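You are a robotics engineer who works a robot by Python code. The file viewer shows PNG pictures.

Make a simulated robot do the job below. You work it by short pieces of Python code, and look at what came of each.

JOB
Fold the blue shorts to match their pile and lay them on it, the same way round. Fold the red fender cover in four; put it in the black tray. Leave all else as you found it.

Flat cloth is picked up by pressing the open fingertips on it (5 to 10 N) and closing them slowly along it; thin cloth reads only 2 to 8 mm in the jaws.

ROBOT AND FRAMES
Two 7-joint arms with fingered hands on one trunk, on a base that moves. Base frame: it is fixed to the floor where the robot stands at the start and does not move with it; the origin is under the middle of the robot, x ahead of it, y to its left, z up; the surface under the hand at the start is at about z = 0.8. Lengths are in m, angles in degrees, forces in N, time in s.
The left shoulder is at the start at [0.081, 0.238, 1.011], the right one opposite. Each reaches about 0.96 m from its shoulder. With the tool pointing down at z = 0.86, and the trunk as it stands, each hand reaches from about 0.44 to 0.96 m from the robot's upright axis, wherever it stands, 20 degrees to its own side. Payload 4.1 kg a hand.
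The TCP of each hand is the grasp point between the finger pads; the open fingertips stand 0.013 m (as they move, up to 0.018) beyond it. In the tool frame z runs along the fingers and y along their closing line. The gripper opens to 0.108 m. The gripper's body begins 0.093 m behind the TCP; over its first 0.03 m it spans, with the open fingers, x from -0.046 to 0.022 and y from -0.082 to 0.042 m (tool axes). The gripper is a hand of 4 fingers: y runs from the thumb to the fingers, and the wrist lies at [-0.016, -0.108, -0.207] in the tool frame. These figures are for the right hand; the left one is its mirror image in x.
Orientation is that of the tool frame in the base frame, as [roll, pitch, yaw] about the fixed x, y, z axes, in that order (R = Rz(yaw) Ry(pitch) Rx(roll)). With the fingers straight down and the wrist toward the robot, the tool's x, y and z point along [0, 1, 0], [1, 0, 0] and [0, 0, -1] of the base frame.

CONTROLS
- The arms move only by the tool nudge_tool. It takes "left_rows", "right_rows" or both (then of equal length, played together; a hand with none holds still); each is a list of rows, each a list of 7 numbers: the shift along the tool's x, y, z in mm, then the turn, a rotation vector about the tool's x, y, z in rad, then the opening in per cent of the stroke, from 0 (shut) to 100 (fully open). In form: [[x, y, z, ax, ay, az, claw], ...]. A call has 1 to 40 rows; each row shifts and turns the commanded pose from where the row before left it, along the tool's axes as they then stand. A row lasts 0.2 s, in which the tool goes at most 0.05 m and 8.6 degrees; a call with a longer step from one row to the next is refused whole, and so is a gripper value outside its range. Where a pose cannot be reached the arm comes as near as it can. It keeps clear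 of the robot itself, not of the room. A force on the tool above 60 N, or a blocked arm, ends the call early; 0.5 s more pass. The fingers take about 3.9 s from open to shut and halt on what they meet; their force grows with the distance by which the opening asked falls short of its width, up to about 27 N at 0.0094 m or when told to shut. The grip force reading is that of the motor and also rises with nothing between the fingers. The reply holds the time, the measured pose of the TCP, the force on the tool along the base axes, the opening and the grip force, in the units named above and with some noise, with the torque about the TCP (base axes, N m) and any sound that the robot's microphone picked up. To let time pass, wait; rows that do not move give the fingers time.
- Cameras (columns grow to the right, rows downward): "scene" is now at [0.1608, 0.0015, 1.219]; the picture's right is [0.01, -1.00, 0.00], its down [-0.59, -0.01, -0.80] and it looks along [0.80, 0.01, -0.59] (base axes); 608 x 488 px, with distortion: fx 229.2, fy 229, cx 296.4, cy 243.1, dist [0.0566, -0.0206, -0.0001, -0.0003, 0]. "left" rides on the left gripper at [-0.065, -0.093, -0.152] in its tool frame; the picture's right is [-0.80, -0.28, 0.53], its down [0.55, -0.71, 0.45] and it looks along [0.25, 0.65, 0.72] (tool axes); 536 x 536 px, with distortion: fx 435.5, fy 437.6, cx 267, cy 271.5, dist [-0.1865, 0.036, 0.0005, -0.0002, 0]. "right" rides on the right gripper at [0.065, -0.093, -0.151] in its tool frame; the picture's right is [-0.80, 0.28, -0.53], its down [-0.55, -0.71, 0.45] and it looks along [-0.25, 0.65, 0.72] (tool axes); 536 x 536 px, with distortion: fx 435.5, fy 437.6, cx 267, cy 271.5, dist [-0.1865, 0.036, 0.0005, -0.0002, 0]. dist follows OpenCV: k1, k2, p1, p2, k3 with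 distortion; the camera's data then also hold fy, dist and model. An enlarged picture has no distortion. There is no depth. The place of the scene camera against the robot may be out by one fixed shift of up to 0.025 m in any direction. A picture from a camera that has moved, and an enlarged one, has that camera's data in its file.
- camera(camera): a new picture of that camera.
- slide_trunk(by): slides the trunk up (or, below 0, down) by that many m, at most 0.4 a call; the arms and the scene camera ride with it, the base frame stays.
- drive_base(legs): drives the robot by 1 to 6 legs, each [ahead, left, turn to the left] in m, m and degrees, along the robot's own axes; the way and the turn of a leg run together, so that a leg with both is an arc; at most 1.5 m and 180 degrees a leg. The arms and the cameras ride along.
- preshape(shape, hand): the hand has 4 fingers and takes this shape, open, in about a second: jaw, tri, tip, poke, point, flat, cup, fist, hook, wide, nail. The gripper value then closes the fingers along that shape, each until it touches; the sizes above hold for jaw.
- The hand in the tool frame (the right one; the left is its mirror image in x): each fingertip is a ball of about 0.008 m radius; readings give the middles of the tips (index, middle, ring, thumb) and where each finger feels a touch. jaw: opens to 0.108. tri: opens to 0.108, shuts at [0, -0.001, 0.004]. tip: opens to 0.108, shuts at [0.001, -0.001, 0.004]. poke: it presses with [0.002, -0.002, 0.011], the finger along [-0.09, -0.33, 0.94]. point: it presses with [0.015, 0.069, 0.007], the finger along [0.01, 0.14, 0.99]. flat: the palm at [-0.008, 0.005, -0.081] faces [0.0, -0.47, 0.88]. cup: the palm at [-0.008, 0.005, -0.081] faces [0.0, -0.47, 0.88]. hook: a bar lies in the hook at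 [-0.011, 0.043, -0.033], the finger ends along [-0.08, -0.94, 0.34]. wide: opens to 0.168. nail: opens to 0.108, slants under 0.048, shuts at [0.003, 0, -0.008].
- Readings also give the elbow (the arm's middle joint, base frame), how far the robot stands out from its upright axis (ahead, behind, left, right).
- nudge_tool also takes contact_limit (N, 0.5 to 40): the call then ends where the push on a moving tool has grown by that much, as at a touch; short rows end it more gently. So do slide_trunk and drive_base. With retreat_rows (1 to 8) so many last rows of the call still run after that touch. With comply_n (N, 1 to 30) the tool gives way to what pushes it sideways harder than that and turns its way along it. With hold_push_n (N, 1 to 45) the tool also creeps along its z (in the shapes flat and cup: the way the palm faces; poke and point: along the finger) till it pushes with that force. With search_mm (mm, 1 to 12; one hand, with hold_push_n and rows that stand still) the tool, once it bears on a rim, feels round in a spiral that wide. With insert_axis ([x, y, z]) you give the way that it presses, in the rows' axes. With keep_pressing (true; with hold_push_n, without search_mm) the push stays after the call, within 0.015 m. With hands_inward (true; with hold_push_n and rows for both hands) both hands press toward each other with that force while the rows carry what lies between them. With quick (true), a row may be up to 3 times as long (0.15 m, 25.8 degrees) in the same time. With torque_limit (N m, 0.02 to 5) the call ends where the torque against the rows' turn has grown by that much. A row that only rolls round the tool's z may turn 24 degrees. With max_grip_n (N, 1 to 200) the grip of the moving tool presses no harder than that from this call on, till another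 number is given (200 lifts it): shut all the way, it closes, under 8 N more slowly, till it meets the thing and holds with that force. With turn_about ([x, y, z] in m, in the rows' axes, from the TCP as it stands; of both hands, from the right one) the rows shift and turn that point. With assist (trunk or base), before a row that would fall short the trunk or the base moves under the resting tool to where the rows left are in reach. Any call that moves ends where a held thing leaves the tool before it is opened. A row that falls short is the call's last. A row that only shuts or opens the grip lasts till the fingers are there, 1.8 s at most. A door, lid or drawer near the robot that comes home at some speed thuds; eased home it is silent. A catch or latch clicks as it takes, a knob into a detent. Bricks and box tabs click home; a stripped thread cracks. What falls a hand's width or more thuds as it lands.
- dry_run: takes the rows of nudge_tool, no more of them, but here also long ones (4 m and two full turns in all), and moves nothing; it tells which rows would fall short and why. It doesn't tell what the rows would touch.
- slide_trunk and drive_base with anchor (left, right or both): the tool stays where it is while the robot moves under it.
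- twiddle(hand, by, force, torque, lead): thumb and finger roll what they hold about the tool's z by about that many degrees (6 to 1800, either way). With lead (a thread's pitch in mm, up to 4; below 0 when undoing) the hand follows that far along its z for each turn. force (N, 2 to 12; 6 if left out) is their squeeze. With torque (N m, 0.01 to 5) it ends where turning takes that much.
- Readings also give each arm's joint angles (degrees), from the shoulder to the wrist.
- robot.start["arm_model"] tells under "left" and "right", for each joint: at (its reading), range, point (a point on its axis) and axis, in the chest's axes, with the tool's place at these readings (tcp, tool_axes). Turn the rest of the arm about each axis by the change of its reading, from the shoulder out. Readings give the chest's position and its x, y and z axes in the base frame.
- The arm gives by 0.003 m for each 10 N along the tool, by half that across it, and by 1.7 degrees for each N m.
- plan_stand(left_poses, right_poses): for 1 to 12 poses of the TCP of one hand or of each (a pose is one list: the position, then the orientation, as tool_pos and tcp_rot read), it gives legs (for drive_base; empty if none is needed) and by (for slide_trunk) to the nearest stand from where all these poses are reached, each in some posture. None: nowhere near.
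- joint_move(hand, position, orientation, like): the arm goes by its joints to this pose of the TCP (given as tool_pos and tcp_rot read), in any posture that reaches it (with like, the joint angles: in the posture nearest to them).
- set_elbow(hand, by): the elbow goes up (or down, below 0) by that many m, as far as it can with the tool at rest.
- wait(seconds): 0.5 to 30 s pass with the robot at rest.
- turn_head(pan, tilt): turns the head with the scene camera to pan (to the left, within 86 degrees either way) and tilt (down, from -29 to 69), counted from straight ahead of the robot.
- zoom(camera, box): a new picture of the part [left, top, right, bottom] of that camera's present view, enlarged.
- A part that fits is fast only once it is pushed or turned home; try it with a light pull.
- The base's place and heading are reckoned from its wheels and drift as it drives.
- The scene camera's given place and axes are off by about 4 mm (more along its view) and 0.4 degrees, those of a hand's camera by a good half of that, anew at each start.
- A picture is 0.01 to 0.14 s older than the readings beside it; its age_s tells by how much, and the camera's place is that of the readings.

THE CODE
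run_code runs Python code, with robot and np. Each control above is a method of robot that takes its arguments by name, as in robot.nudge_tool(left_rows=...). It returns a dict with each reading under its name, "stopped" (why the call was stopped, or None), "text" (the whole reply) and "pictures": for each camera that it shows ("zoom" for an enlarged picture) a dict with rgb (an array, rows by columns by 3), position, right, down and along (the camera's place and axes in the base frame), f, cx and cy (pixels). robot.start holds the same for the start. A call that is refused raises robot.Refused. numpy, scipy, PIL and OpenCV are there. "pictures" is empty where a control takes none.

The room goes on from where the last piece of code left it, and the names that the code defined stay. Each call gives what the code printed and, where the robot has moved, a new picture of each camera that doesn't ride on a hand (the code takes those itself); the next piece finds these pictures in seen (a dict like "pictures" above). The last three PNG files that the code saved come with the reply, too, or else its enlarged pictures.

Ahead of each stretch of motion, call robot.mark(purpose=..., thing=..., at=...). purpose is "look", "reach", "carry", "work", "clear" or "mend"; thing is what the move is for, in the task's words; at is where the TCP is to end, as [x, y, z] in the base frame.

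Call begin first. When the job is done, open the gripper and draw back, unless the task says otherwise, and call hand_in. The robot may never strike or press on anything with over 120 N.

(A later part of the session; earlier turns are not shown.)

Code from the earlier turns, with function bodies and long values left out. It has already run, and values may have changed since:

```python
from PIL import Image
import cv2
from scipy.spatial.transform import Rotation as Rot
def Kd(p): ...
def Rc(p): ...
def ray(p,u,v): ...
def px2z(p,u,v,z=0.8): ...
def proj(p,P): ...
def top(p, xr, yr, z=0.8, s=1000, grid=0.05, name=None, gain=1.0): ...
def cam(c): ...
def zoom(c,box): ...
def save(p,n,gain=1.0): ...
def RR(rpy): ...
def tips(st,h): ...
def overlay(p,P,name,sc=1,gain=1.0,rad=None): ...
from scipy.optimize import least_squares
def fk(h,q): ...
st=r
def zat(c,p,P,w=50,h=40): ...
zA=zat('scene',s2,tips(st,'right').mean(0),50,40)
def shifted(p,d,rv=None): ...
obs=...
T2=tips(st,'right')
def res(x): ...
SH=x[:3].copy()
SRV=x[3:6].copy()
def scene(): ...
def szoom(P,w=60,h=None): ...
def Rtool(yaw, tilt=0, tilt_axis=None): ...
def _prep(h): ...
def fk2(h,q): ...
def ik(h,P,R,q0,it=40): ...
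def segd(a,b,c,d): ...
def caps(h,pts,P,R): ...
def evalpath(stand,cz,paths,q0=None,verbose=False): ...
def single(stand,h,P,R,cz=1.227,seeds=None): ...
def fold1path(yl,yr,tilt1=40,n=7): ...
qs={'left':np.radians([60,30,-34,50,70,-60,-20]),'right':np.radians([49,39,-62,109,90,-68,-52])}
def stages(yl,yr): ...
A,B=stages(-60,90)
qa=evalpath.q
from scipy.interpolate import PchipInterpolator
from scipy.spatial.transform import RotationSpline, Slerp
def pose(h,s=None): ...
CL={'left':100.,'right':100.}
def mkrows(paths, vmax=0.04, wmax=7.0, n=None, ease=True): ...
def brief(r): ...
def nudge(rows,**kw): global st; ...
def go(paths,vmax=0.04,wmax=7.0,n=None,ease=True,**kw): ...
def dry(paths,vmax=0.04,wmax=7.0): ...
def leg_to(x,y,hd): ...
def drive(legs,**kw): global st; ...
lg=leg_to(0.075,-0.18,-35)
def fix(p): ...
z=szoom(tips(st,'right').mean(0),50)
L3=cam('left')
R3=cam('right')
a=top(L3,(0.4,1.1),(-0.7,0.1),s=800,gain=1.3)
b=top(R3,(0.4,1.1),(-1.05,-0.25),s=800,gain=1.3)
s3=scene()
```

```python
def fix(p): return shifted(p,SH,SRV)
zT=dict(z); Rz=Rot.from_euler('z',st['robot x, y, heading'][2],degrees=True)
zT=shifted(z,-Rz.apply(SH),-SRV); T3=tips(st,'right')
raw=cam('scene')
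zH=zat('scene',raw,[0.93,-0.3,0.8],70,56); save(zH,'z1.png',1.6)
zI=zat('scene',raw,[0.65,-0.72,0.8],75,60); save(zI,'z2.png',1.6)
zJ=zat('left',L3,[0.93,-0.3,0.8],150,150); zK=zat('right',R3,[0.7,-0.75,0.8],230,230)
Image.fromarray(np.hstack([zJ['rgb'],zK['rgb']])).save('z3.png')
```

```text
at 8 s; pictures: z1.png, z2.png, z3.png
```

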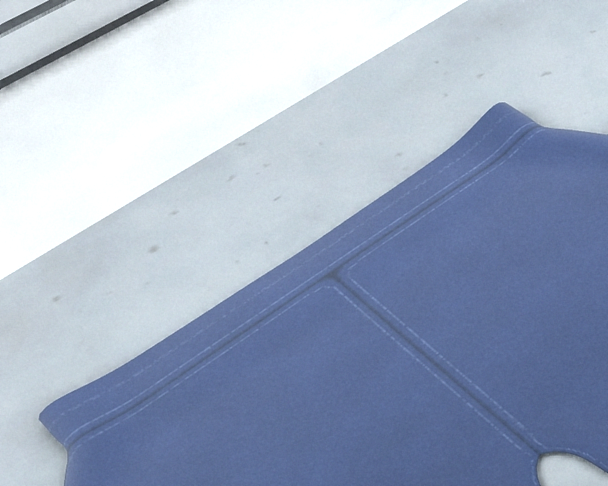

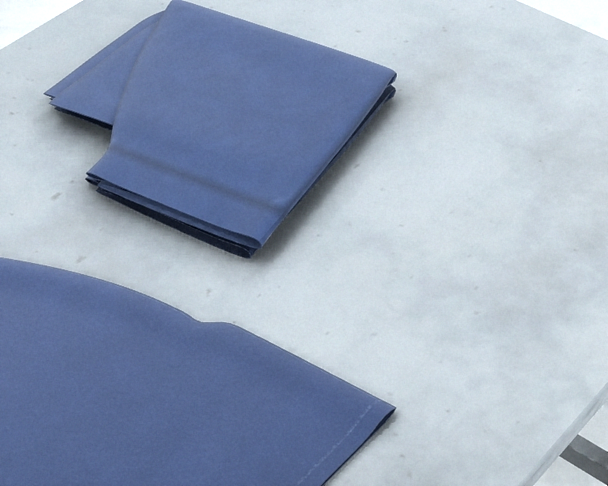

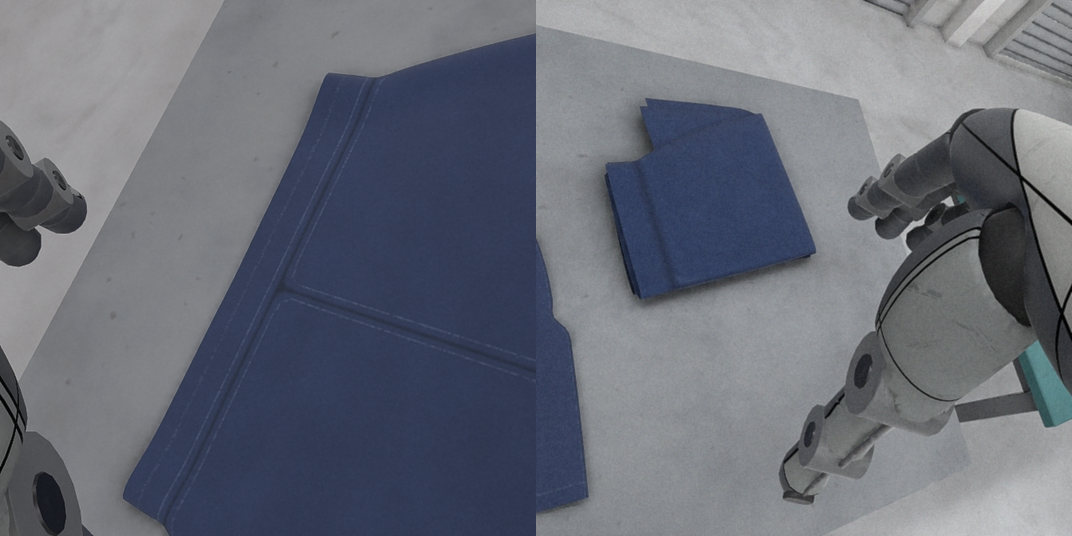

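```python
obs2={
'b_waistR':[(zH,1,502,103),(zJ,0,328,73)],
'b_waistL':[(zH,1,39,418),(zJ,0,123,495)],
'b_seamT':[(zH,1,333,274),(zJ,0,283,287)],
'b_spot':[(zH,1,154,249),(zJ,0,90,310)],
'b_hemR':[(zI,1,397,408),(zK,0,588-536,497)],
'b_pWout':[(zI,1,86,172),(zK,0,607-536,163)],
'b_pWc':[(zI,1,261,244),(zK,0,643-536,297)],
'b_pFc':[(zI,1,397,74),(zK,0,816-536,252)],
'b_pHem':[(zI,1,43,93),(zK,0,646-536,98)],
}
obs2.pop('b_spot')
obs.update(obs2); names=list(obs)
def res(x):
    d=x[:3]; rv=x[3:6]; out=list(rv/0.007)
    for i,n in enumerate(names):
        P=x[6+3*i:9+3*i]
        for p,sc,u,v in obs[n]:
            q=shifted(p,d,rv) if sc else p
            e=(proj(q,P)[0]-[u,v])/p['f']; out+=list(e/0.004)
    for zz,TT,UV in[(zA,T2,[(275,118),(330,114),(433,268)]),(zT,T3,[(208,113),(262,110),(363,263)])]:
        for P,uv in zip(TT[[0,1,3]],UV): out+=list((proj(shifted(zz,d,rv),P)[0]-uv)/zz['f']/0.004)
    return np.array(out)
x0=np.r_[np.zeros(6),np.concatenate([px2z(obs[n][0][0],*obs[n][0][2:],0.81) for n in names])]
sol=least_squares(res,x0); x=sol.x
print('shift',x[:3].round(4),'rot',np.degrees(x[3:6]).round(2),'rms',np.sqrt((sol.fun**2).mean()))
for i,n in enumerate(names): print(n,x[6+3*i:9+3*i].round(3))
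SH=x[:3].copy(); SRV=x[3:6].copy()
s3=scene(); top(s3,(0.3,1.1),(-1.05,0.15),z=0.803,s=1000,grid=0.05,name='t.png',gain=1.3);
```

```text
shift [-0.004   0.0139  0.0124] rot [-0.15  0.36 -0.07] rms 0.4155607284614701
waistL [ 0.938 -0.096  0.807]
seamT [ 0.9   -0.295  0.803]
crotch [ 0.651 -0.302  0.797]
pileWout [ 0.861 -0.64   0.82 ]
pileHem [ 0.995 -0.694  0.812]
pileFoldOut [ 1.002 -0.886  0.821]
trayFR [1.07  0.148 0.854]
trayNR [0.757 0.139 0.858]
trayNL [0.735 0.554 0.87 ]
trayNRb [0.753 0.143 0.811]
b_waistR [ 0.934 -0.473  0.828]
b_waistL [ 0.92  -0.091  0.825]
b_seamT [ 0.884 -0.286  0.821]
b_hemR [ 0.473 -0.622  0.798]
b_pWout [ 0.868 -0.638  0.817]
b_pWc [ 0.677 -0.677  0.814]
b_pFc [ 0.737 -0.937  0.82 ]
b_pHem [ 1.    -0.692  0.812]
at 8 s; pictures: t.png
```

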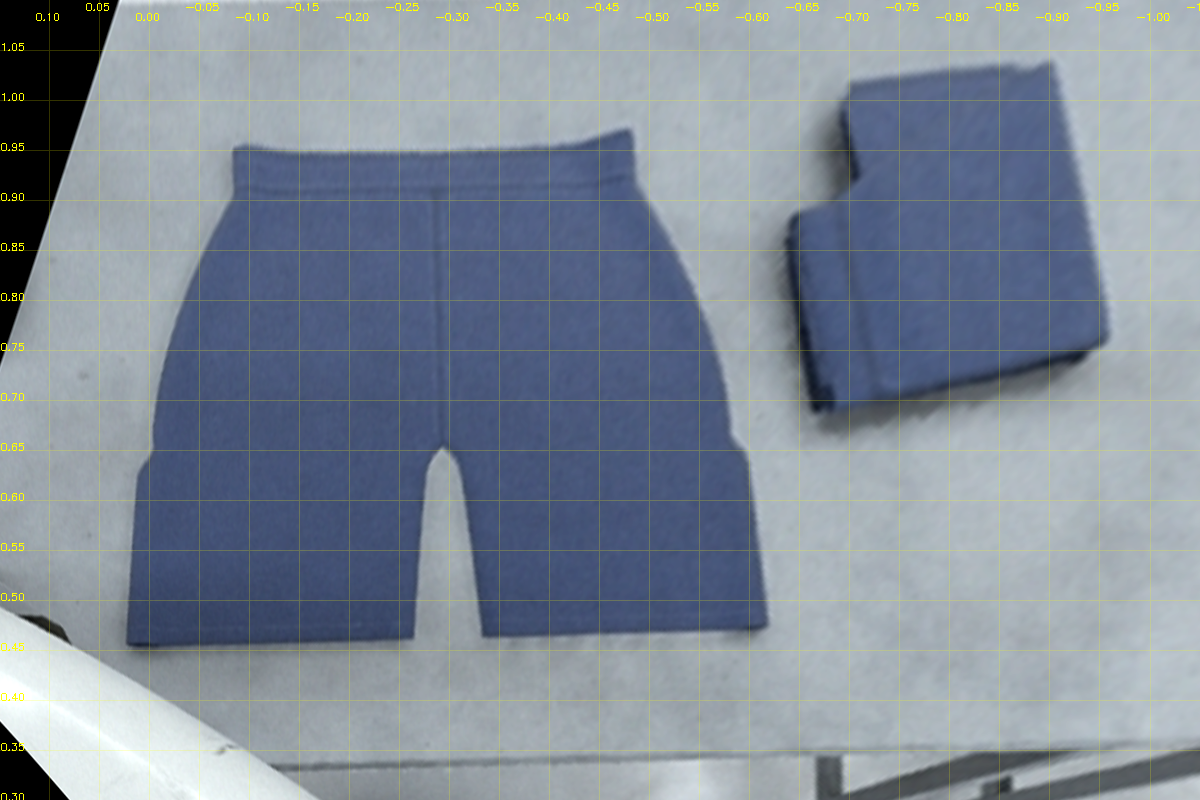

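```python
def rpy(R): return Rot.from_matrix(R).as_euler('xyz',degrees=True).round(2).tolist()
robot.mark(purpose='reach',thing='blue shorts, right hem corner and waist corner',at=[0.493,-0.594,0.85])
st=robot.joint_move(hand='right',position=[0.495,-0.605,1.0],orientation=rpy(Rtool(85)),like=[72,48,-64,112,103,-80,-48]); brief(st)
P=dict(left=[([0.86,-0.37,1.0],Rtool(-55),60),([0.915,-0.462,0.852],Rtool(-65),38)],right=[([0.494,-0.6,0.93],Rtool(88),60),([0.493,-0.594,0.852],Rtool(90),38)])
dry(P)
```

```text
t 14.2 stopped None base [0.0731, -0.1811, -34.8] chest z 1.2273
  left [0.7484, -0.1572, 1.1575] [-179.8, 0.0, 55.2] F [-0.5, -1.2, 1.3] w 0.1078 g 0.0 q [29.4, 72.5, 2.4, 131.0, 69.9, -98.5, 46.0] elb [0.588, 0.18, 1.157]
  right [0.4957, -0.6051, 1.0002] [-179.9, 0.1, 174.9] F [-0.9, 0.3, 0.6] w 0.1078 g 0.1 q [66.5, 47.5, -52.0, 98.3, 112.6, -82.7, -58.6] elb [0.163, -0.774, 1.177]
every row is in reach
left fingertips at the last pose, as now bent (base frame): [[0.931, -0.521, 0.849], [0.949, -0.514, 0.849], [0.965, -0.506, 0.853], [0.894, -0.404, 0.851]]
right fingertips at the last pose, as now bent (base frame): [[0.483, -0.533, 0.848], [0.502, -0.532, 0.848], [0.52, -0.532, 0.852], [0.499, -0.655, 0.85]]
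at 14 s; pictures: scene
```

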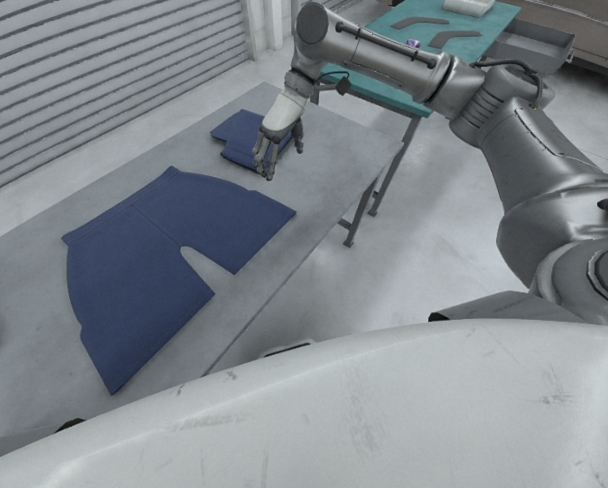

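```python
go(P)
for h in('left','right'): print(h,st[h+'_fingertips'],tips(st,h).round(3).tolist())
def handviews(zs=0.803,w=0.12,s=2200,gain=1.4,hands=('left','right')):
    ims=[];raws=[]
    for h in hands:
        p=cam(h); c=pose(h)[0]; xr=(c[0]-w,c[0]+w); yr=(c[1]-w,c[1]+w)
        im=top(p,xr,yr,z=zs,s=s,grid=0.02,gain=gain)
        for q in tips(st,h): cv2.circle(im,(int((yr[1]-q[1])*s),int((xr[1]-q[0])*s)),int(0.008*s),(0,255,0),1)
        ims.append(im[:int(2*w*s)-2,:int(2*w*s)-2]); raws.append(np.clip(p['rgb']*gain,0,255).astype(np.uint8)); globals()['hc_'+h]=p
    Image.fromarray(np.hstack(raws)).save('h.png'); Image.fromarray(np.hstack(ims)).save('ht.png')
handviews()
```

```text
rows 16
t 18.5 stopped None base [0.0731, -0.1811, -34.8] chest z 1.227
  left [0.9135, -0.4621, 0.8523] [180.0, -0.1, 24.9] F [1.8, -0.2, 0.2] w 0.0422 g 0.0 q [57.0, 29.3, -37.0, 51.0, 60.2, -55.2, -11.9] elb [0.618, -0.135, 1.078]
  right [0.4923, -0.5937, 0.852] [179.9, -0.2, -180.0] F [-1.6, 0.2, 0.7] w 0.041 g 0.0 q [57.4, 40.4, -58.5, 91.6, 103.9, -78.2, -71.1] elb [0.169, -0.749, 1.1]
  extra: ["left joints allow a turn about the tool's z of: [10.0, -90.0]", "right joints allow a turn about the tool's z of: [160.0, -130.0]"]
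left [[-0.0076, 0.0279, 0.0044], [0.0101, 0.0291, 0.0039], [0.0264, 0.0281, 0.0], [0.0024, -0.0296, 0.0032]] [[0.918, -0.491, 0.848], [0.935, -0.484, 0.848], [0.949, -0.476, 0.852], [0.903, -0.434, 0.849]]
right [[0.0075, 0.0281, 0.0029], [-0.0102, 0.0276, 0.0041], [-0.028, 0.0292, 0.0001], [-0.0017, -0.0279, 0.0026]] [[0.485, -0.566, 0.849], [0.502, -0.566, 0.848], [0.52, -0.564, 0.852], [0.494, -0.622, 0.849]]
at 19 s; pictures: scene, h.png, ht.png
```

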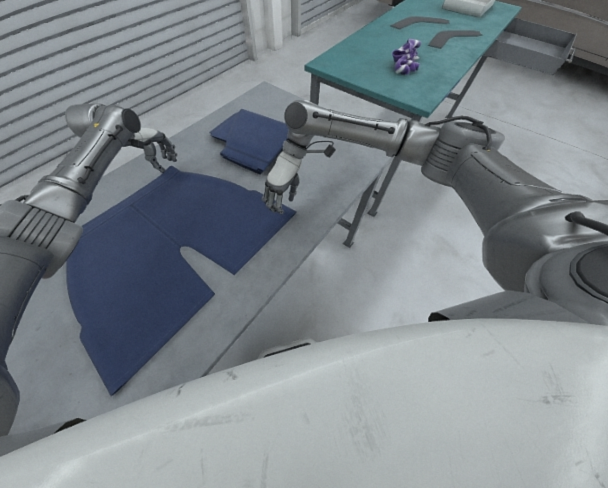

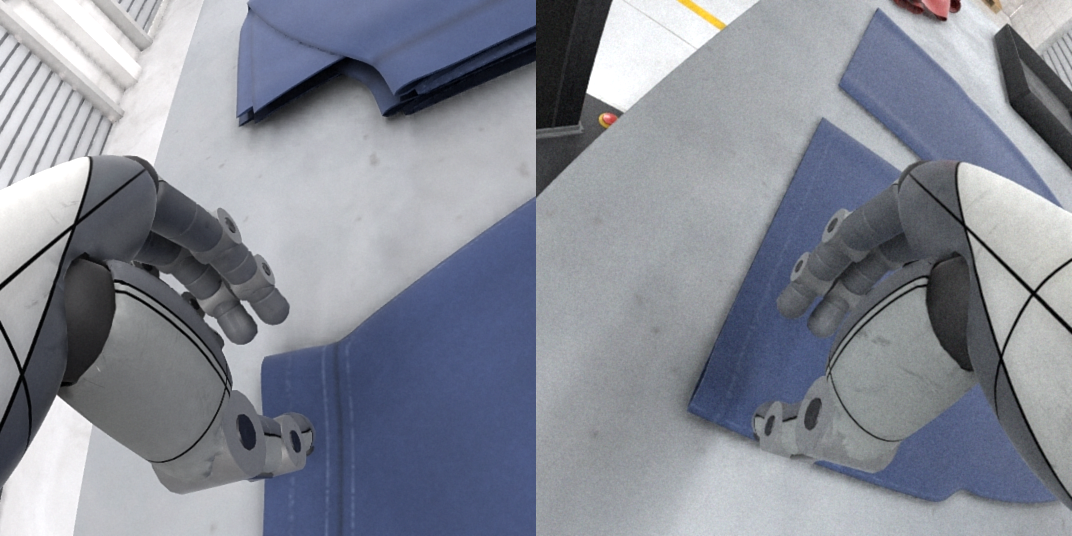

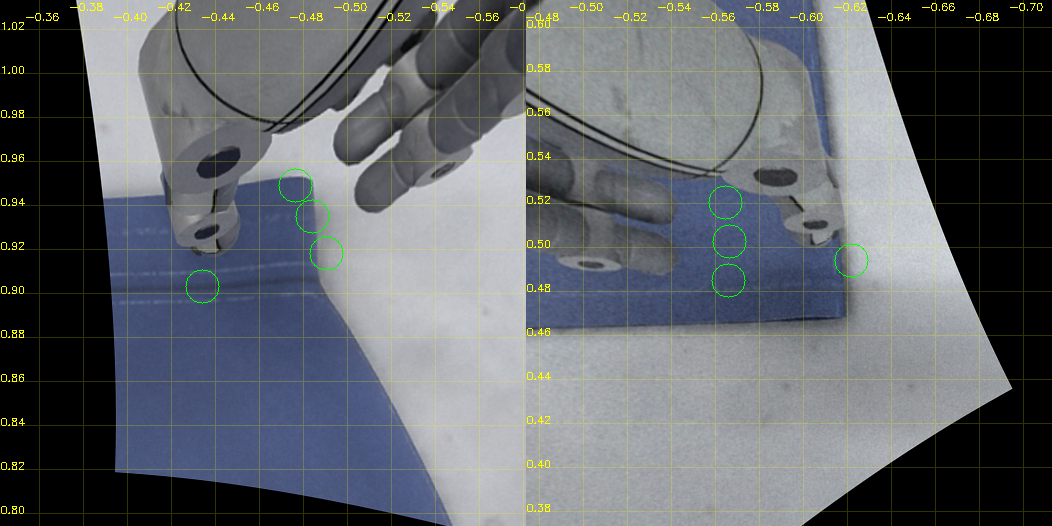

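```python
robot.mark(purpose='reach',thing='blue shorts, right hem corner and waist corner',at=[0.491,-0.594,0.812])
go(dict(left=[([0.916,-0.46,0.82],Rtool(-65),38)],right=[([0.491,-0.594,0.82],Rtool(90),38)]),vmax=0.015)
def pinch(hands=('left','right'),F=7,pre=7,step=3.2):
    c0=max(CL[h] for h in hands); n=int(np.ceil(c0/step)); rows={}
    for h in hands:
        cs=[CL[h]]*pre+list(np.linspace(CL[h],0,n+1)[1:])+[0,0]
        rows[h+'_rows']=[[0,0,0,0,0,0,float(c)] for c in cs]
    r=nudge(rows,hold_push_n=F)
    for h in hands: print(h,st[h+'_fingertips'])
    return r
pinch()
handviews()
```

```text
rows 4
t 19.7 stopped None base [0.0731, -0.1811, -34.8] chest z 1.227
  left [0.9164, -0.4595, 0.8205] [180.0, 0.0, 24.9] F [0.9, 0.3, 0.5] w 0.0422 g 0.2 q [57.1, 27.0, -37.2, 44.7, 61.7, -51.7, -16.4] elb [0.612, -0.147, 1.072]
  right [0.4911, -0.5939, 0.8198] [179.9, -0.3, -180.0] F [-0.9, -0.6, 0.8] w 0.041 g 0.0 q [55.4, 38.8, -59.5, 88.9, 102.0, -77.0, -73.6] elb [0.169, -0.741, 1.083]
  extra: ["left joints allow a turn about the tool's z of: [10.0, -80.0]", "right joints allow a turn about the tool's z of: [180.0, -130.0]"]
t 26.6 stopped None base [0.0731, -0.1811, -34.8] chest z 1.2271
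  left [0.9167, -0.4607, 0.8124] [179.7, -0.1, 24.8] F [0.0, -0.4, 8.1] w 0.009 g 27.2 q [57.6, 25.9, -37.1, 41.6, 62.5, -50.2, -18.5] elb [0.609, -0.156, 1.073]
  right [0.4914, -0.5936, 0.8138] [-179.9, 0.3, -179.9] F [1.1, 0.4, 7.5] w 0.0074 g 26.5 q [54.8, 38.4, -59.5, 88.5, 101.2, -76.5, -74.4] elb [0.169, -0.739, 1.079]
  extra: ['left_mean force: [0.12, -0.27, 5.98]', 'right_mean force: [-0.43, 0.82, 6.18]', "left joints allow a turn about the tool's z of: [0.0, -80.0]", "right joints allow a turn about the tool's z of: [190.0, -130.0]"]
left [[-0.0104, 0.0108, 0.0041], [0.0101, 0.0127, 0.0026], [0.0275, 0.0065, 0.0001], [-0.0023, -0.0043, 0.0006]]
right [[0.0076, 0.012, 0.0031], [-0.0098, 0.0125, 0.0035], [-0.0268, 0.009, 0.0013], [0.0024, -0.0019, -0.0003]]
at 27 s; pictures: scene, h.png, ht.png
```

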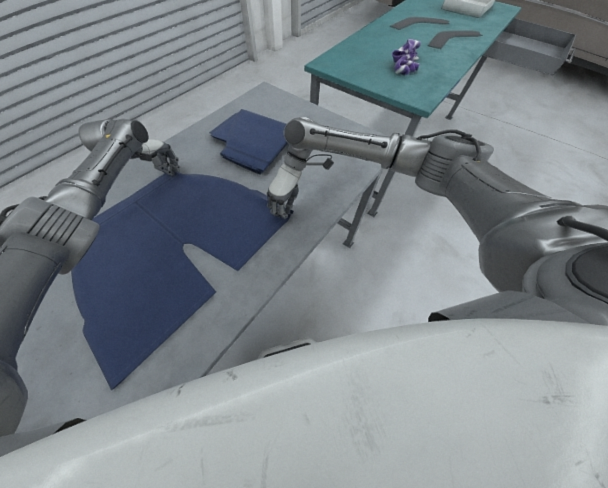

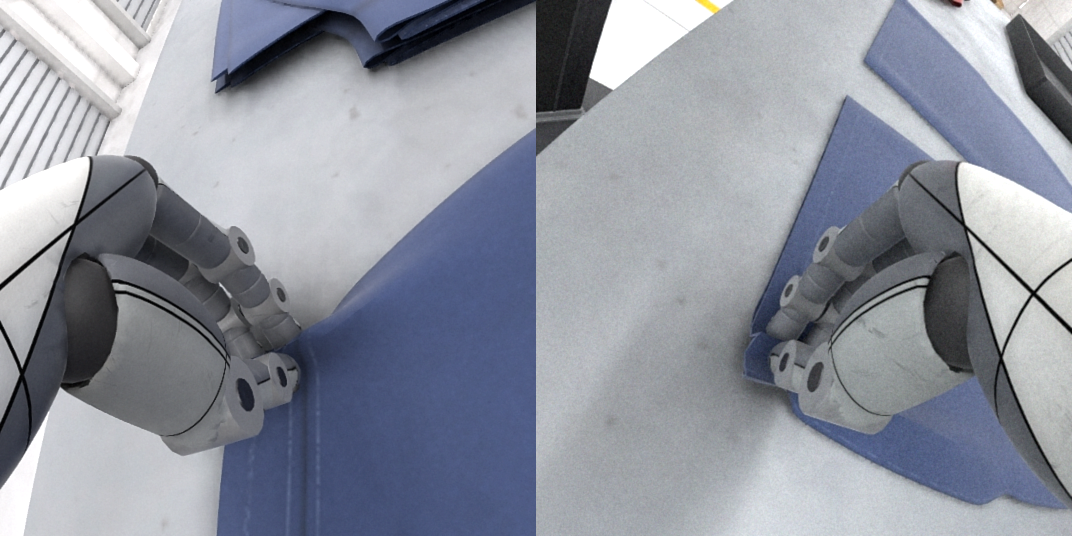

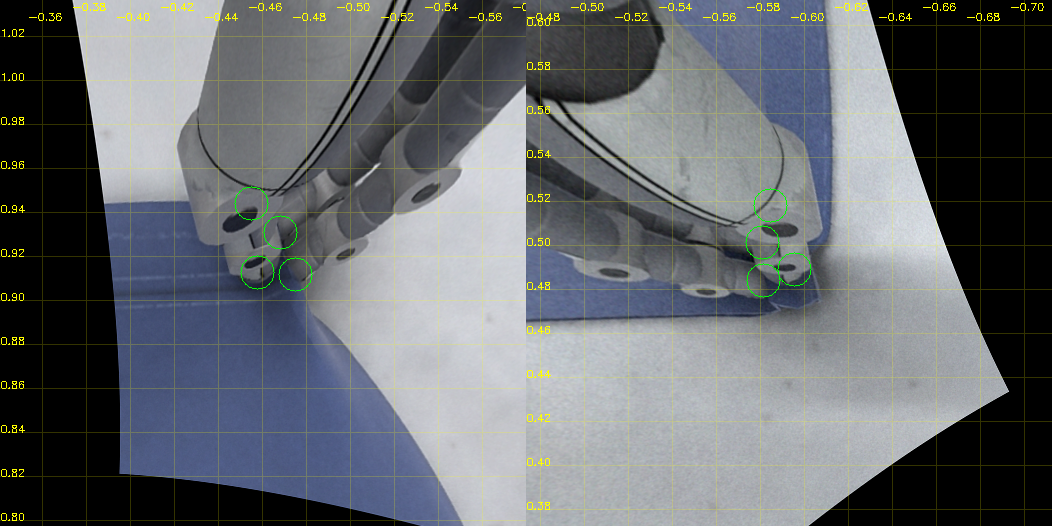

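```python
a=zoom('left',[220,280,380,440]); b=zoom('right',[170,280,330,440])
Image.fromarray(np.clip(np.hstack([a['rgb'],b['rgb']])*1.5,0,255).astype(np.uint8)).save('h.png')
s4=scene(); top(s4,(0.3,1.1),(-0.75,0.15),z=0.803,s=1000,grid=0.05,name='t.png',gain=1.3);
print(st['text'])
```

```text
t: 26.6
left_tool_pos: [0.9167, -0.4607, 0.8124]
left_tcp_rot: [179.7, -0.1, 24.8]
left_force: [0.0, -0.4, 8.1]
left_mean force: [0.12, -0.27, 5.98]
left_ft_torque: [-0.18, 0.31, -0.14]
left_grip_width: 0.009
left_gripper_force: 27.2
left_shape: jaw
left_fingertips: [[-0.0104, 0.0108, 0.0041], [0.0101, 0.0127, 0.0026], [0.0275, 0.0065, 0.0001], [-0.0023, -0.0043, 0.0006]]
left_joint angles: [57.6, 25.9, -37.1, 41.6, 62.5, -50.2, -18.5]
left_elbow: [0.609, -0.156, 1.073]
right_tool_pos: [0.4914, -0.5936, 0.8138]
right_tcp_rot: [-179.9, 0.3, -179.9]
right_force: [1.1, 0.4, 7.5]
right_mean force: [-0.43, 0.82, 6.18]
right_ft_torque: [0.06, -0.04, -0.08]
right_grip_width: 0.0074
right_gripper_force: 26.5
right_shape: jaw
right_fingertips: [[0.0076, 0.012, 0.0031], [-0.0098, 0.0125, 0.0035], [-0.0268, 0.009, 0.0013], [0.0024, -0.0019, -0.0003]]
right_joint angles: [54.8, 38.4, -59.5, 88.5, 101.2, -76.5, -74.4]
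right_elbow: [0.169, -0.739, 1.079]
left joints allow a turn about the tool's z of: [0.0, -80.0]
right joints allow a turn about the tool's z of: [190.0, -130.0]
trunk travel left (down, up): [-0.734, 0.206]
robot x, y, heading: [0.0731, -0.1811, -34.8]
stands out: [0.91, 0.29, 0.41, 0.48]
chest position: [0.0754, -0.1825, 1.2271]
chest axes: [[0.82, -0.5724, -0.0012], [0.5724, 0.82, 0.0], [0.001, -0.0007, 1.0]]
head pan, tilt: [-15.1, 60.0]
at 27 s; pictures: h.png, t.png
```

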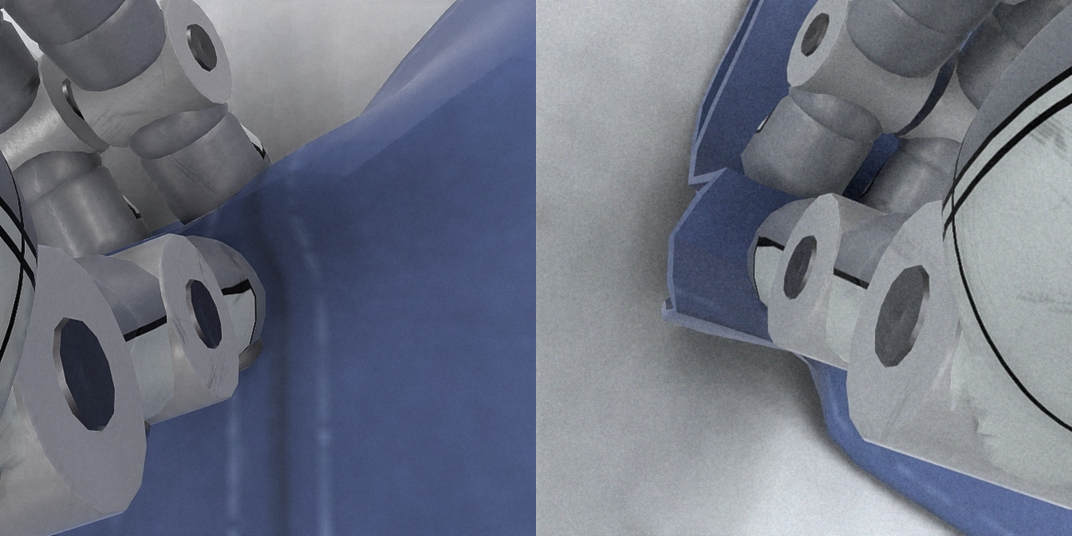

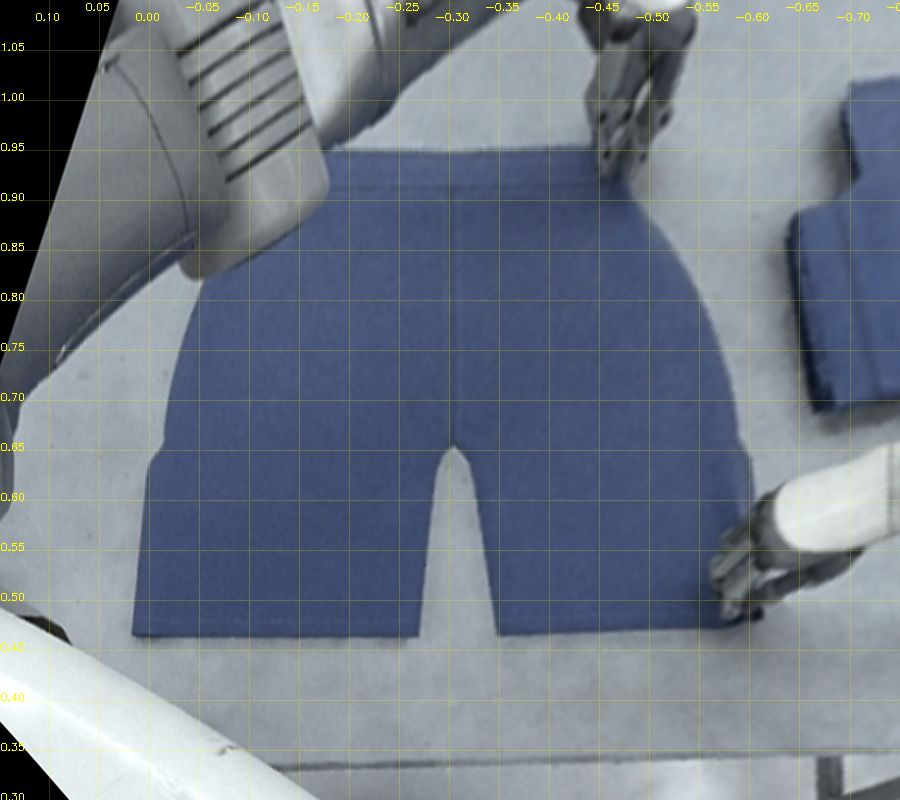

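```python
XN=[-1,0,0]
robot.mark(purpose='work',thing='blue shorts, lengthwise fold',at=[0.487,-0.435,1.045])
P=dict(left=[([0.917,-0.457,0.83],Rtool(-65,2,XN),0),([0.916,-0.443,0.868],Rtool(-64,8,XN),0),([0.915,-0.42,0.902],Rtool(-62,15,XN),0)],
       right=[([0.491,-0.585,0.85],Rtool(90,2,XN),0),([0.49,-0.535,0.955],Rtool(90,10,XN),0),([0.488,-0.435,1.045],Rtool(90,20,XN),0)])
go(P,vmax=0.025)
z=szoom([0.68,-0.35,0.9],130); save(z,'z1.png',1.5)
handviews()
import os; os.remove('ht.png')
```

```text
rows 15
t 30.1 stopped None base [0.0731, -0.1811, -34.8] chest z 1.2272
  left [0.915, -0.4194, 0.8973] [167.1, 7.0, 27.5] F [-1.2, -0.1, 0.1] w 0.0016 g 27.3 q [45.7, 37.8, -26.5, 70.1, 63.6, -51.7, -7.3] elb [0.615, -0.044, 1.046]
  right [0.489, -0.4355, 1.0418] [-160.2, -0.5, -180.0] F [1.9, 0.5, 0.4] w 0.0032 g 27.3 q [79.8, 32.9, -60.3, 116.2, 98.3, -86.2, -26.5] elb [0.27, -0.712, 1.218]
  extra: ["left joints allow a turn about the tool's z of: [40.0, -120.0]", "right joints allow a turn about the tool's z of: [170.0, -160.0]"]
at 31 s; pictures: scene, z1.png, h.png
```

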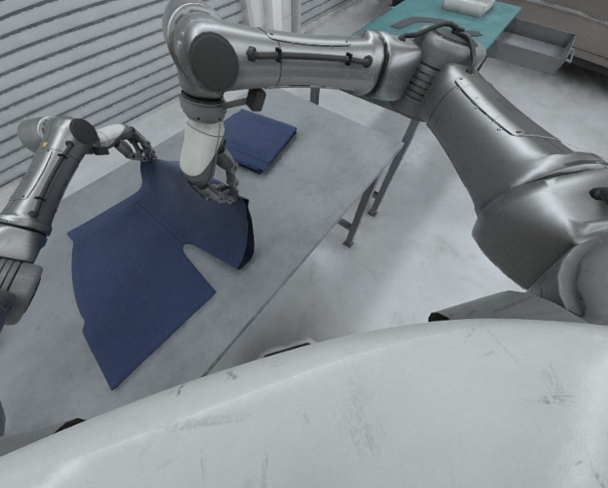

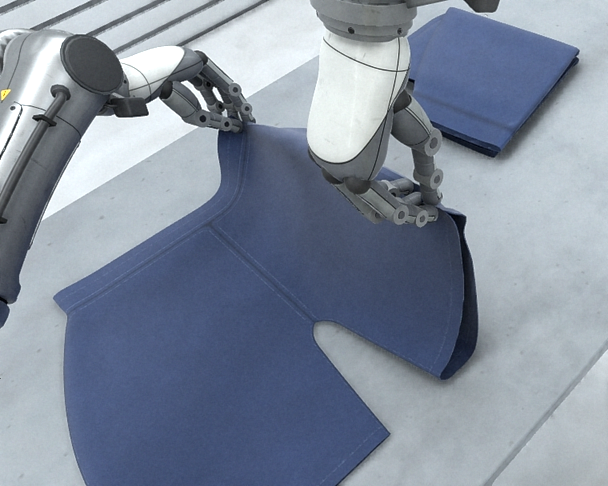

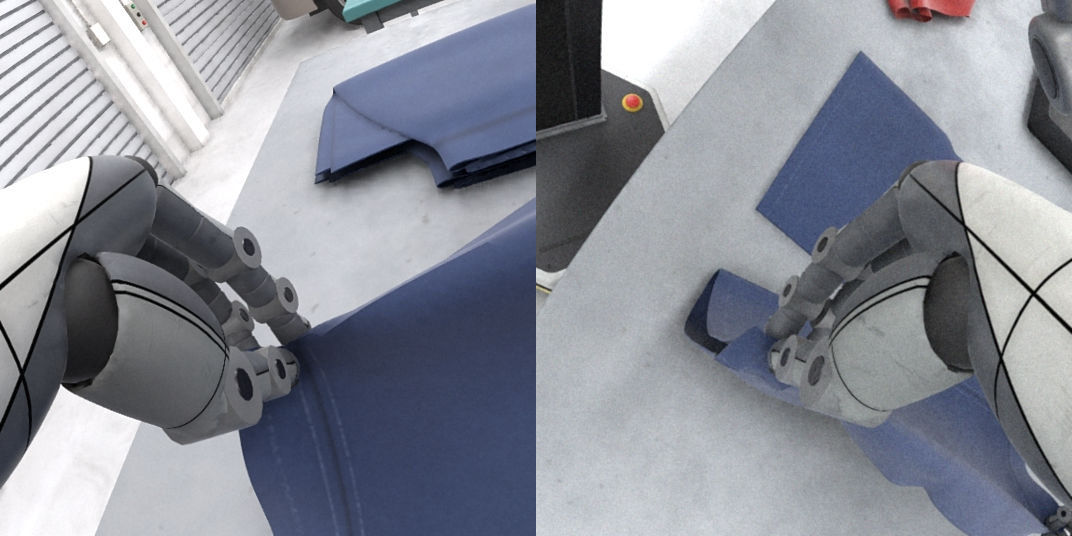

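```python
robot.mark(purpose='work',thing='blue shorts, lengthwise fold',at=[0.489,-0.19,1.042])
b=st['robot x, y, heading']
drive([leg_to(b[0]+0.002,b[1]+0.245,b[2])])
z=szoom([0.68,-0.2,0.85],130); save(z,'z1.png',1.5)
s5=scene(); top(s5,(0.3,1.1),(-0.75,0.15),z=0.803,s=1000,grid=0.05,name='t.png',gain=1.3);
def hraw(gain=1.4,hands=('left','right')):
    o=[]
    for h in hands:
        p=cam(h); globals()['hc_'+h]=p; o.append(np.clip(p['rgb']*gain,0,255).astype(np.uint8))
    Image.fromarray(np.hstack(o)).save('h.png')
hraw()
```

```text
t 33.3 stopped None base [0.0752, 0.0652, -34.9] chest z 1.2272
  left [0.9184, -0.1736, 0.8973] [167.0, 7.2, 27.4] F [-0.6, -0.8, 0.8] w 0.0016 g 26.9 q [45.7, 37.8, -26.3, 70.1, 63.9, -51.7, -7.5] elb [0.619, 0.201, 1.046]
  right [0.4924, -0.1902, 1.0417] [-160.3, -0.4, -179.9] F [0.9, 0.5, 0.2] w 0.0032 g 26.5 q [79.8, 32.9, -60.3, 116.2, 98.3, -86.1, -26.6] elb [0.273, -0.467, 1.217]
at 34 s; pictures: scene, z1.png, t.png, h.png
```

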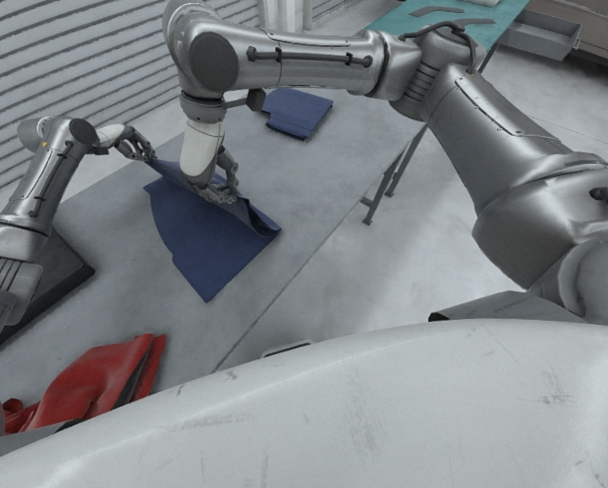

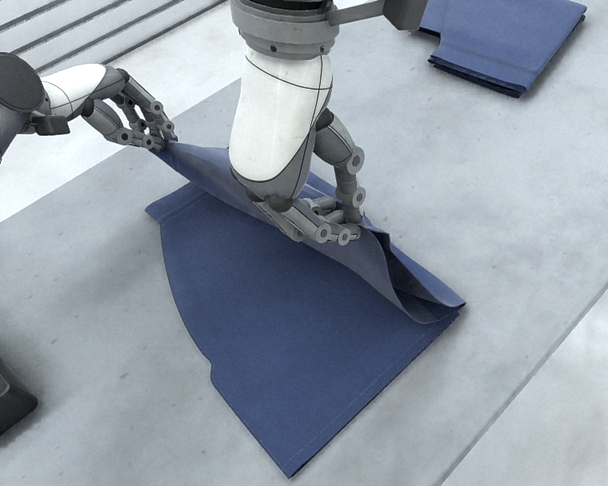

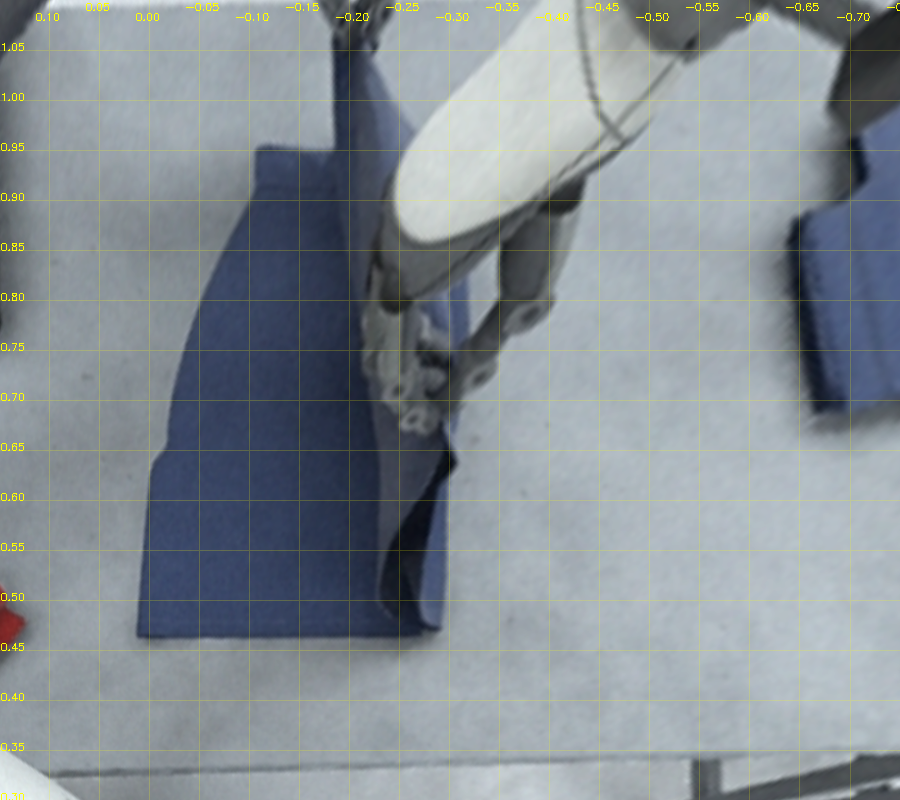

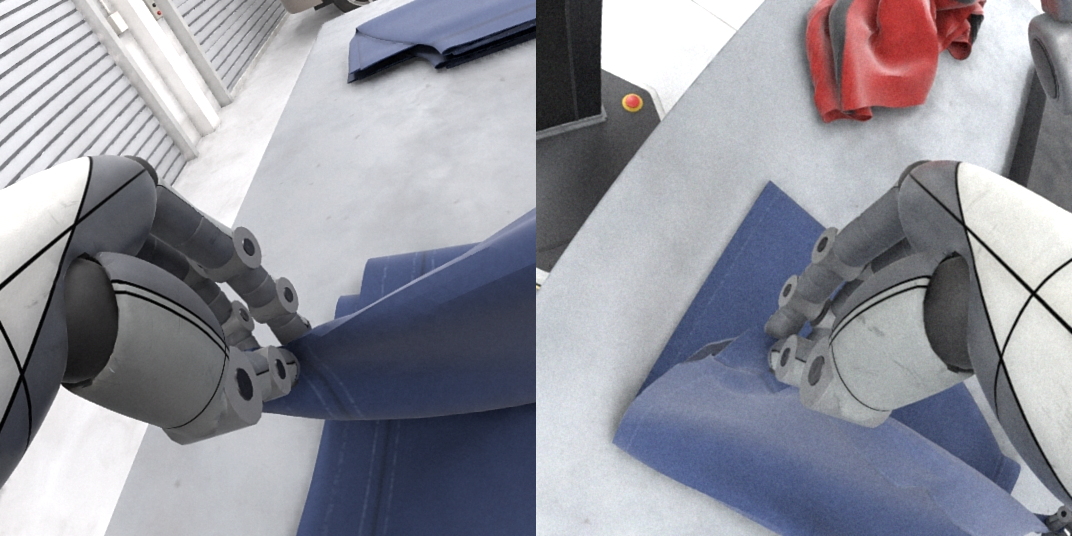

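```python
robot.mark(purpose='work',thing='blue shorts, lengthwise fold',at=[0.486,-0.035,0.835])
P=dict(left=[([0.918,-0.165,0.87],Rtool(-60,24,XN),0),([0.917,-0.155,0.835],Rtool(-60,35,XN),0)],
       right=[([0.489,-0.095,0.96],Rtool(90,35,XN),0),([0.486,-0.035,0.838],Rtool(90,48,XN),0)])
dry(P)
```

```text
every row is in reach
left fingertips at the last pose, as now bent (base frame): [[0.911, -0.171, 0.84], [0.931, -0.162, 0.834], [0.942, -0.147, 0.829], [0.914, -0.155, 0.834]]
right fingertips at the last pose, as now bent (base frame): [[0.477, -0.03, 0.826], [0.496, -0.032, 0.829], [0.513, -0.032, 0.834], [0.483, -0.036, 0.839]]
at 34 s; pictures: scene
```

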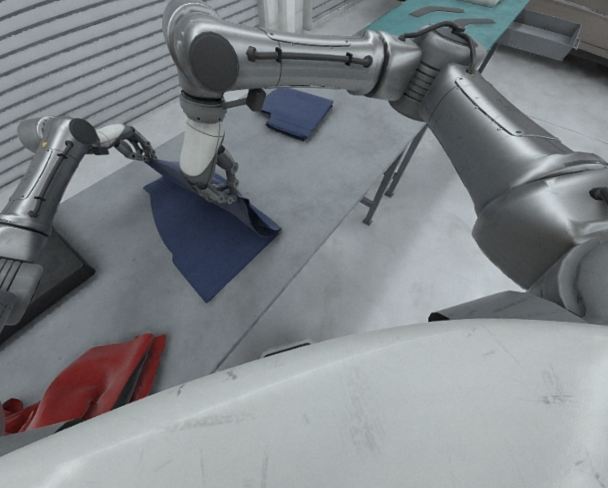

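```python
go(P,vmax=0.022,wmax=4)
z=szoom([0.68,-0.15,0.82],110); save(z,'z1.png',1.6)
s5=scene(); top(s5,(0.3,1.1),(-0.75,0.15),z=0.806,s=1000,grid=0.05,name='t.png',gain=1.3);
hraw()
```

```text
rows 16
t 37.5 stopped None base [0.0752, 0.0652, -34.9] chest z 1.2272
  left [0.917, -0.1546, 0.8348] [148.9, 16.5, 25.3] F [0.4, -0.7, 0.9] w 0.0016 g 27.3 q [35.7, 33.7, -14.1, 64.0, 86.2, -39.0, -34.1] elb [0.582, 0.222, 0.991]
  right [0.4866, -0.0344, 0.8379] [-132.0, 0.0, -179.8] F [1.9, -1.3, 2.1] w 0.0032 g 26.9 q [80.1, -3.2, -92.6, 98.9, 71.4, -88.3, -4.8] elb [0.378, -0.264, 1.138]
  extra: ["left joints allow a turn about the tool's z of: [30.0, -70.0]", "right joints allow a turn about the tool's z of: [90.0, -40.0]"]
at 38 s; pictures: scene, z1.png, t.png, h.png
```

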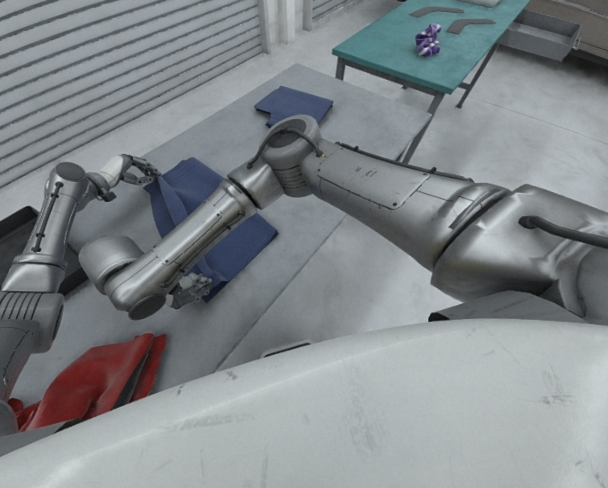

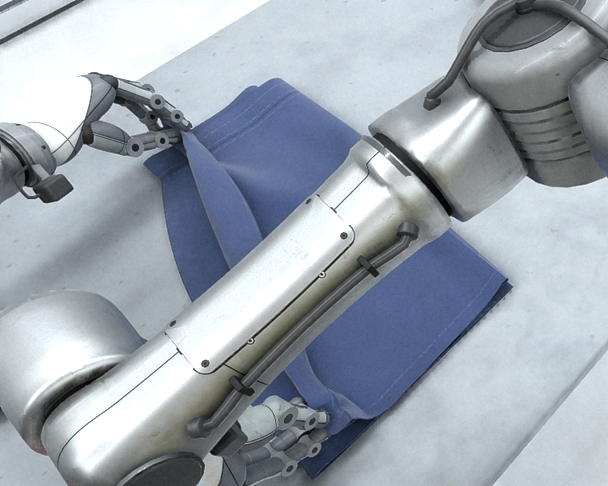

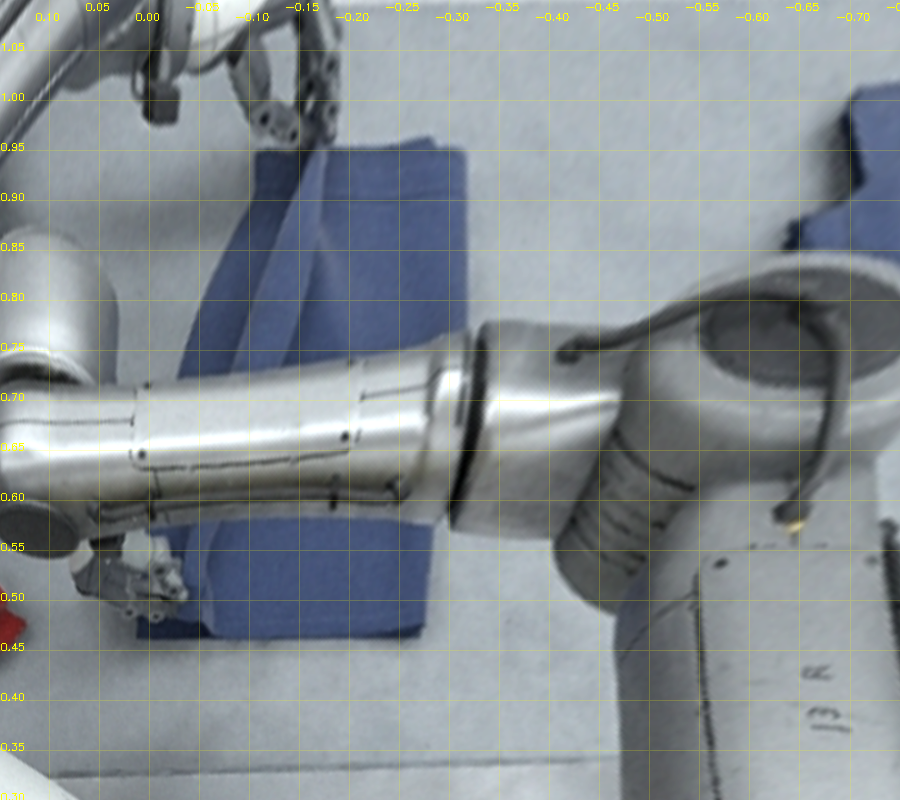

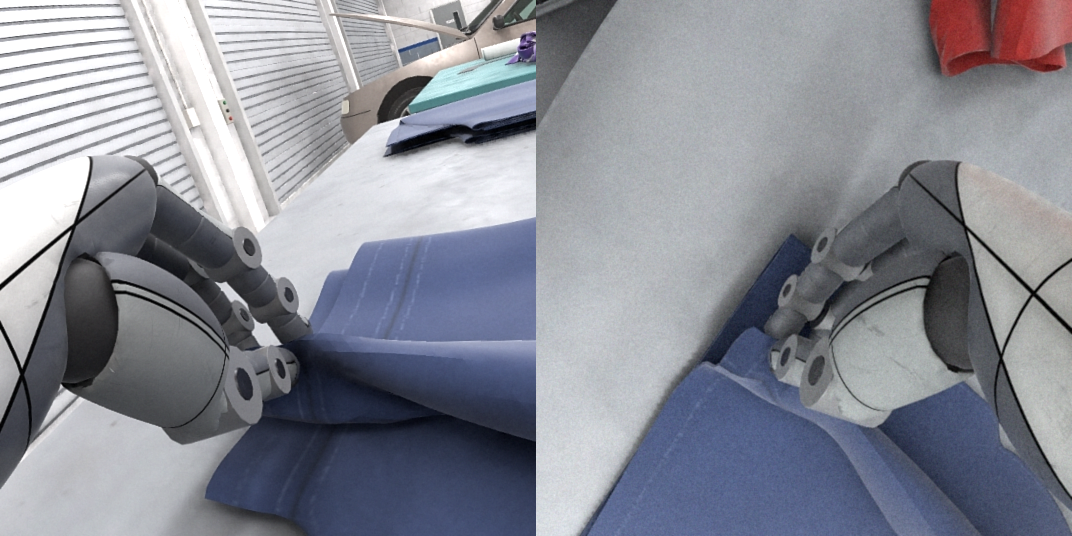

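```python
robot.mark(purpose='clear',thing='blue shorts',at=[0.486,0.035,0.87])
P=dict(left=[([0.919,-0.141,0.831],Rtool(-60,43,XN),0),([0.919,-0.139,0.838],Rtool(-60,45,XN),24),([0.919,-0.075,0.852],Rtool(-58,35,XN),36)],
       right=[([0.484,-0.026,0.836],Rtool(90,52,XN),0),([0.484,-0.024,0.844],Rtool(90,52,XN),24),([0.484,0.035,0.858],Rtool(90,35,XN),36)])
dry(P)
def chain(segs):
    # segs: list of (paths, kwargs for mkrows); joins them into one call
    global st
    keep=st; keepCL=dict(CL); out={}
    for paths,kw in segs:
        rows=mkrows(paths,**kw)
        for k in rows: out.setdefault(k,[]).extend(rows[k])
        st=dict(st)
        for h in paths:
            st[h+'_tool_pos']=list(paths[h][-1][0]); st[h+'_tcp_rot']=Rot.from_matrix(paths[h][-1][1]).as_euler('xyz',degrees=True).tolist(); CL[h]=paths[h][-1][2]
    st=keep; CL.update(keepCL); return out
sub=lambda P,a,b:{h:P[h][a:b] for h in P}
rows=chain([(sub(P,0,1),dict(n=3,ease=False)),(sub(P,1,2),dict(n=5,ease=False)),(sub(P,2,3),dict(n=5))])
print(robot.dry_run(**rows)['text'])
```

```text
every row is in reach
left fingertips at the last pose, as now bent (base frame): [[0.914, -0.091, 0.857], [0.933, -0.081, 0.85], [0.944, -0.066, 0.845], [0.916, -0.075, 0.851]]
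right fingertips at the last pose, as now bent (base frame): [[0.475, 0.042, 0.848], [0.494, 0.039, 0.85], [0.511, 0.039, 0.855], [0.481, 0.035, 0.858]]
every row is in reach
left fingertips at the last pose, as now bent (base frame): [[0.914, -0.091, 0.857], [0.933, -0.081, 0.85], [0.944, -0.066, 0.845], [0.916, -0.075, 0.851]]
right fingertips at the last pose, as now bent (base frame): [[0.474, 0.042, 0.848], [0.493, 0.039, 0.85], [0.51, 0.039, 0.855], [0.48, 0.035, 0.858]]
at 38 s; pictures: scene
```

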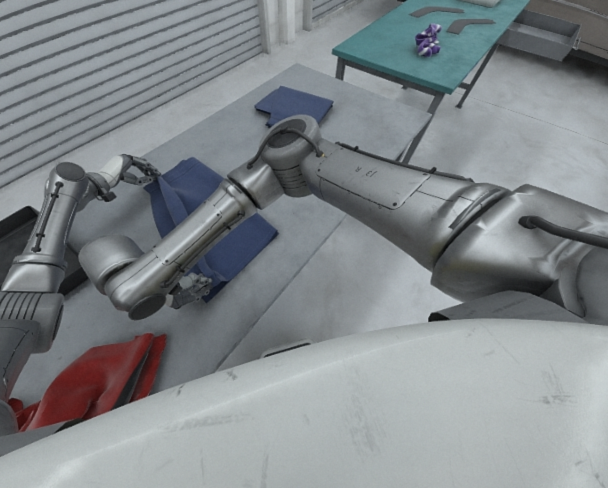

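```python
nudge(rows)
z=szoom([0.68,-0.15,0.82],110); save(z,'z1.png',1.6)
s5=scene(); top(s5,(0.3,1.1),(-0.75,0.15),z=0.806,s=1000,grid=0.05,name='t.png',gain=1.3);
hraw()
```

```text
t 40.7 stopped None base [0.0752, 0.0652, -34.9] chest z 1.2274
  left [0.9196, -0.0749, 0.8516] [148.9, 18.2, 26.8] F [1.0, -0.8, 1.2] w 0.0381 g 0.0 q [28.8, 41.2, -11.0, 72.1, 90.7, -40.9, -31.4] elb [0.573, 0.29, 0.993]
  right [0.4839, 0.0347, 0.8581] [-144.9, 0.2, 179.9] F [0.5, -0.8, 1.8] w 0.039 g 0.1 q [83.2, -4.3, -89.2, 100.5, 75.0, -77.9, -2.6] elb [0.386, -0.2531, 1.157]
  extra: ["left joints allow a turn about the tool's z of: [40.0, -100.0]", "right joints allow a turn about the tool's z of: [90.0, -30.0]"]
at 41 s; pictures: scene, z1.png, t.png, h.png
```

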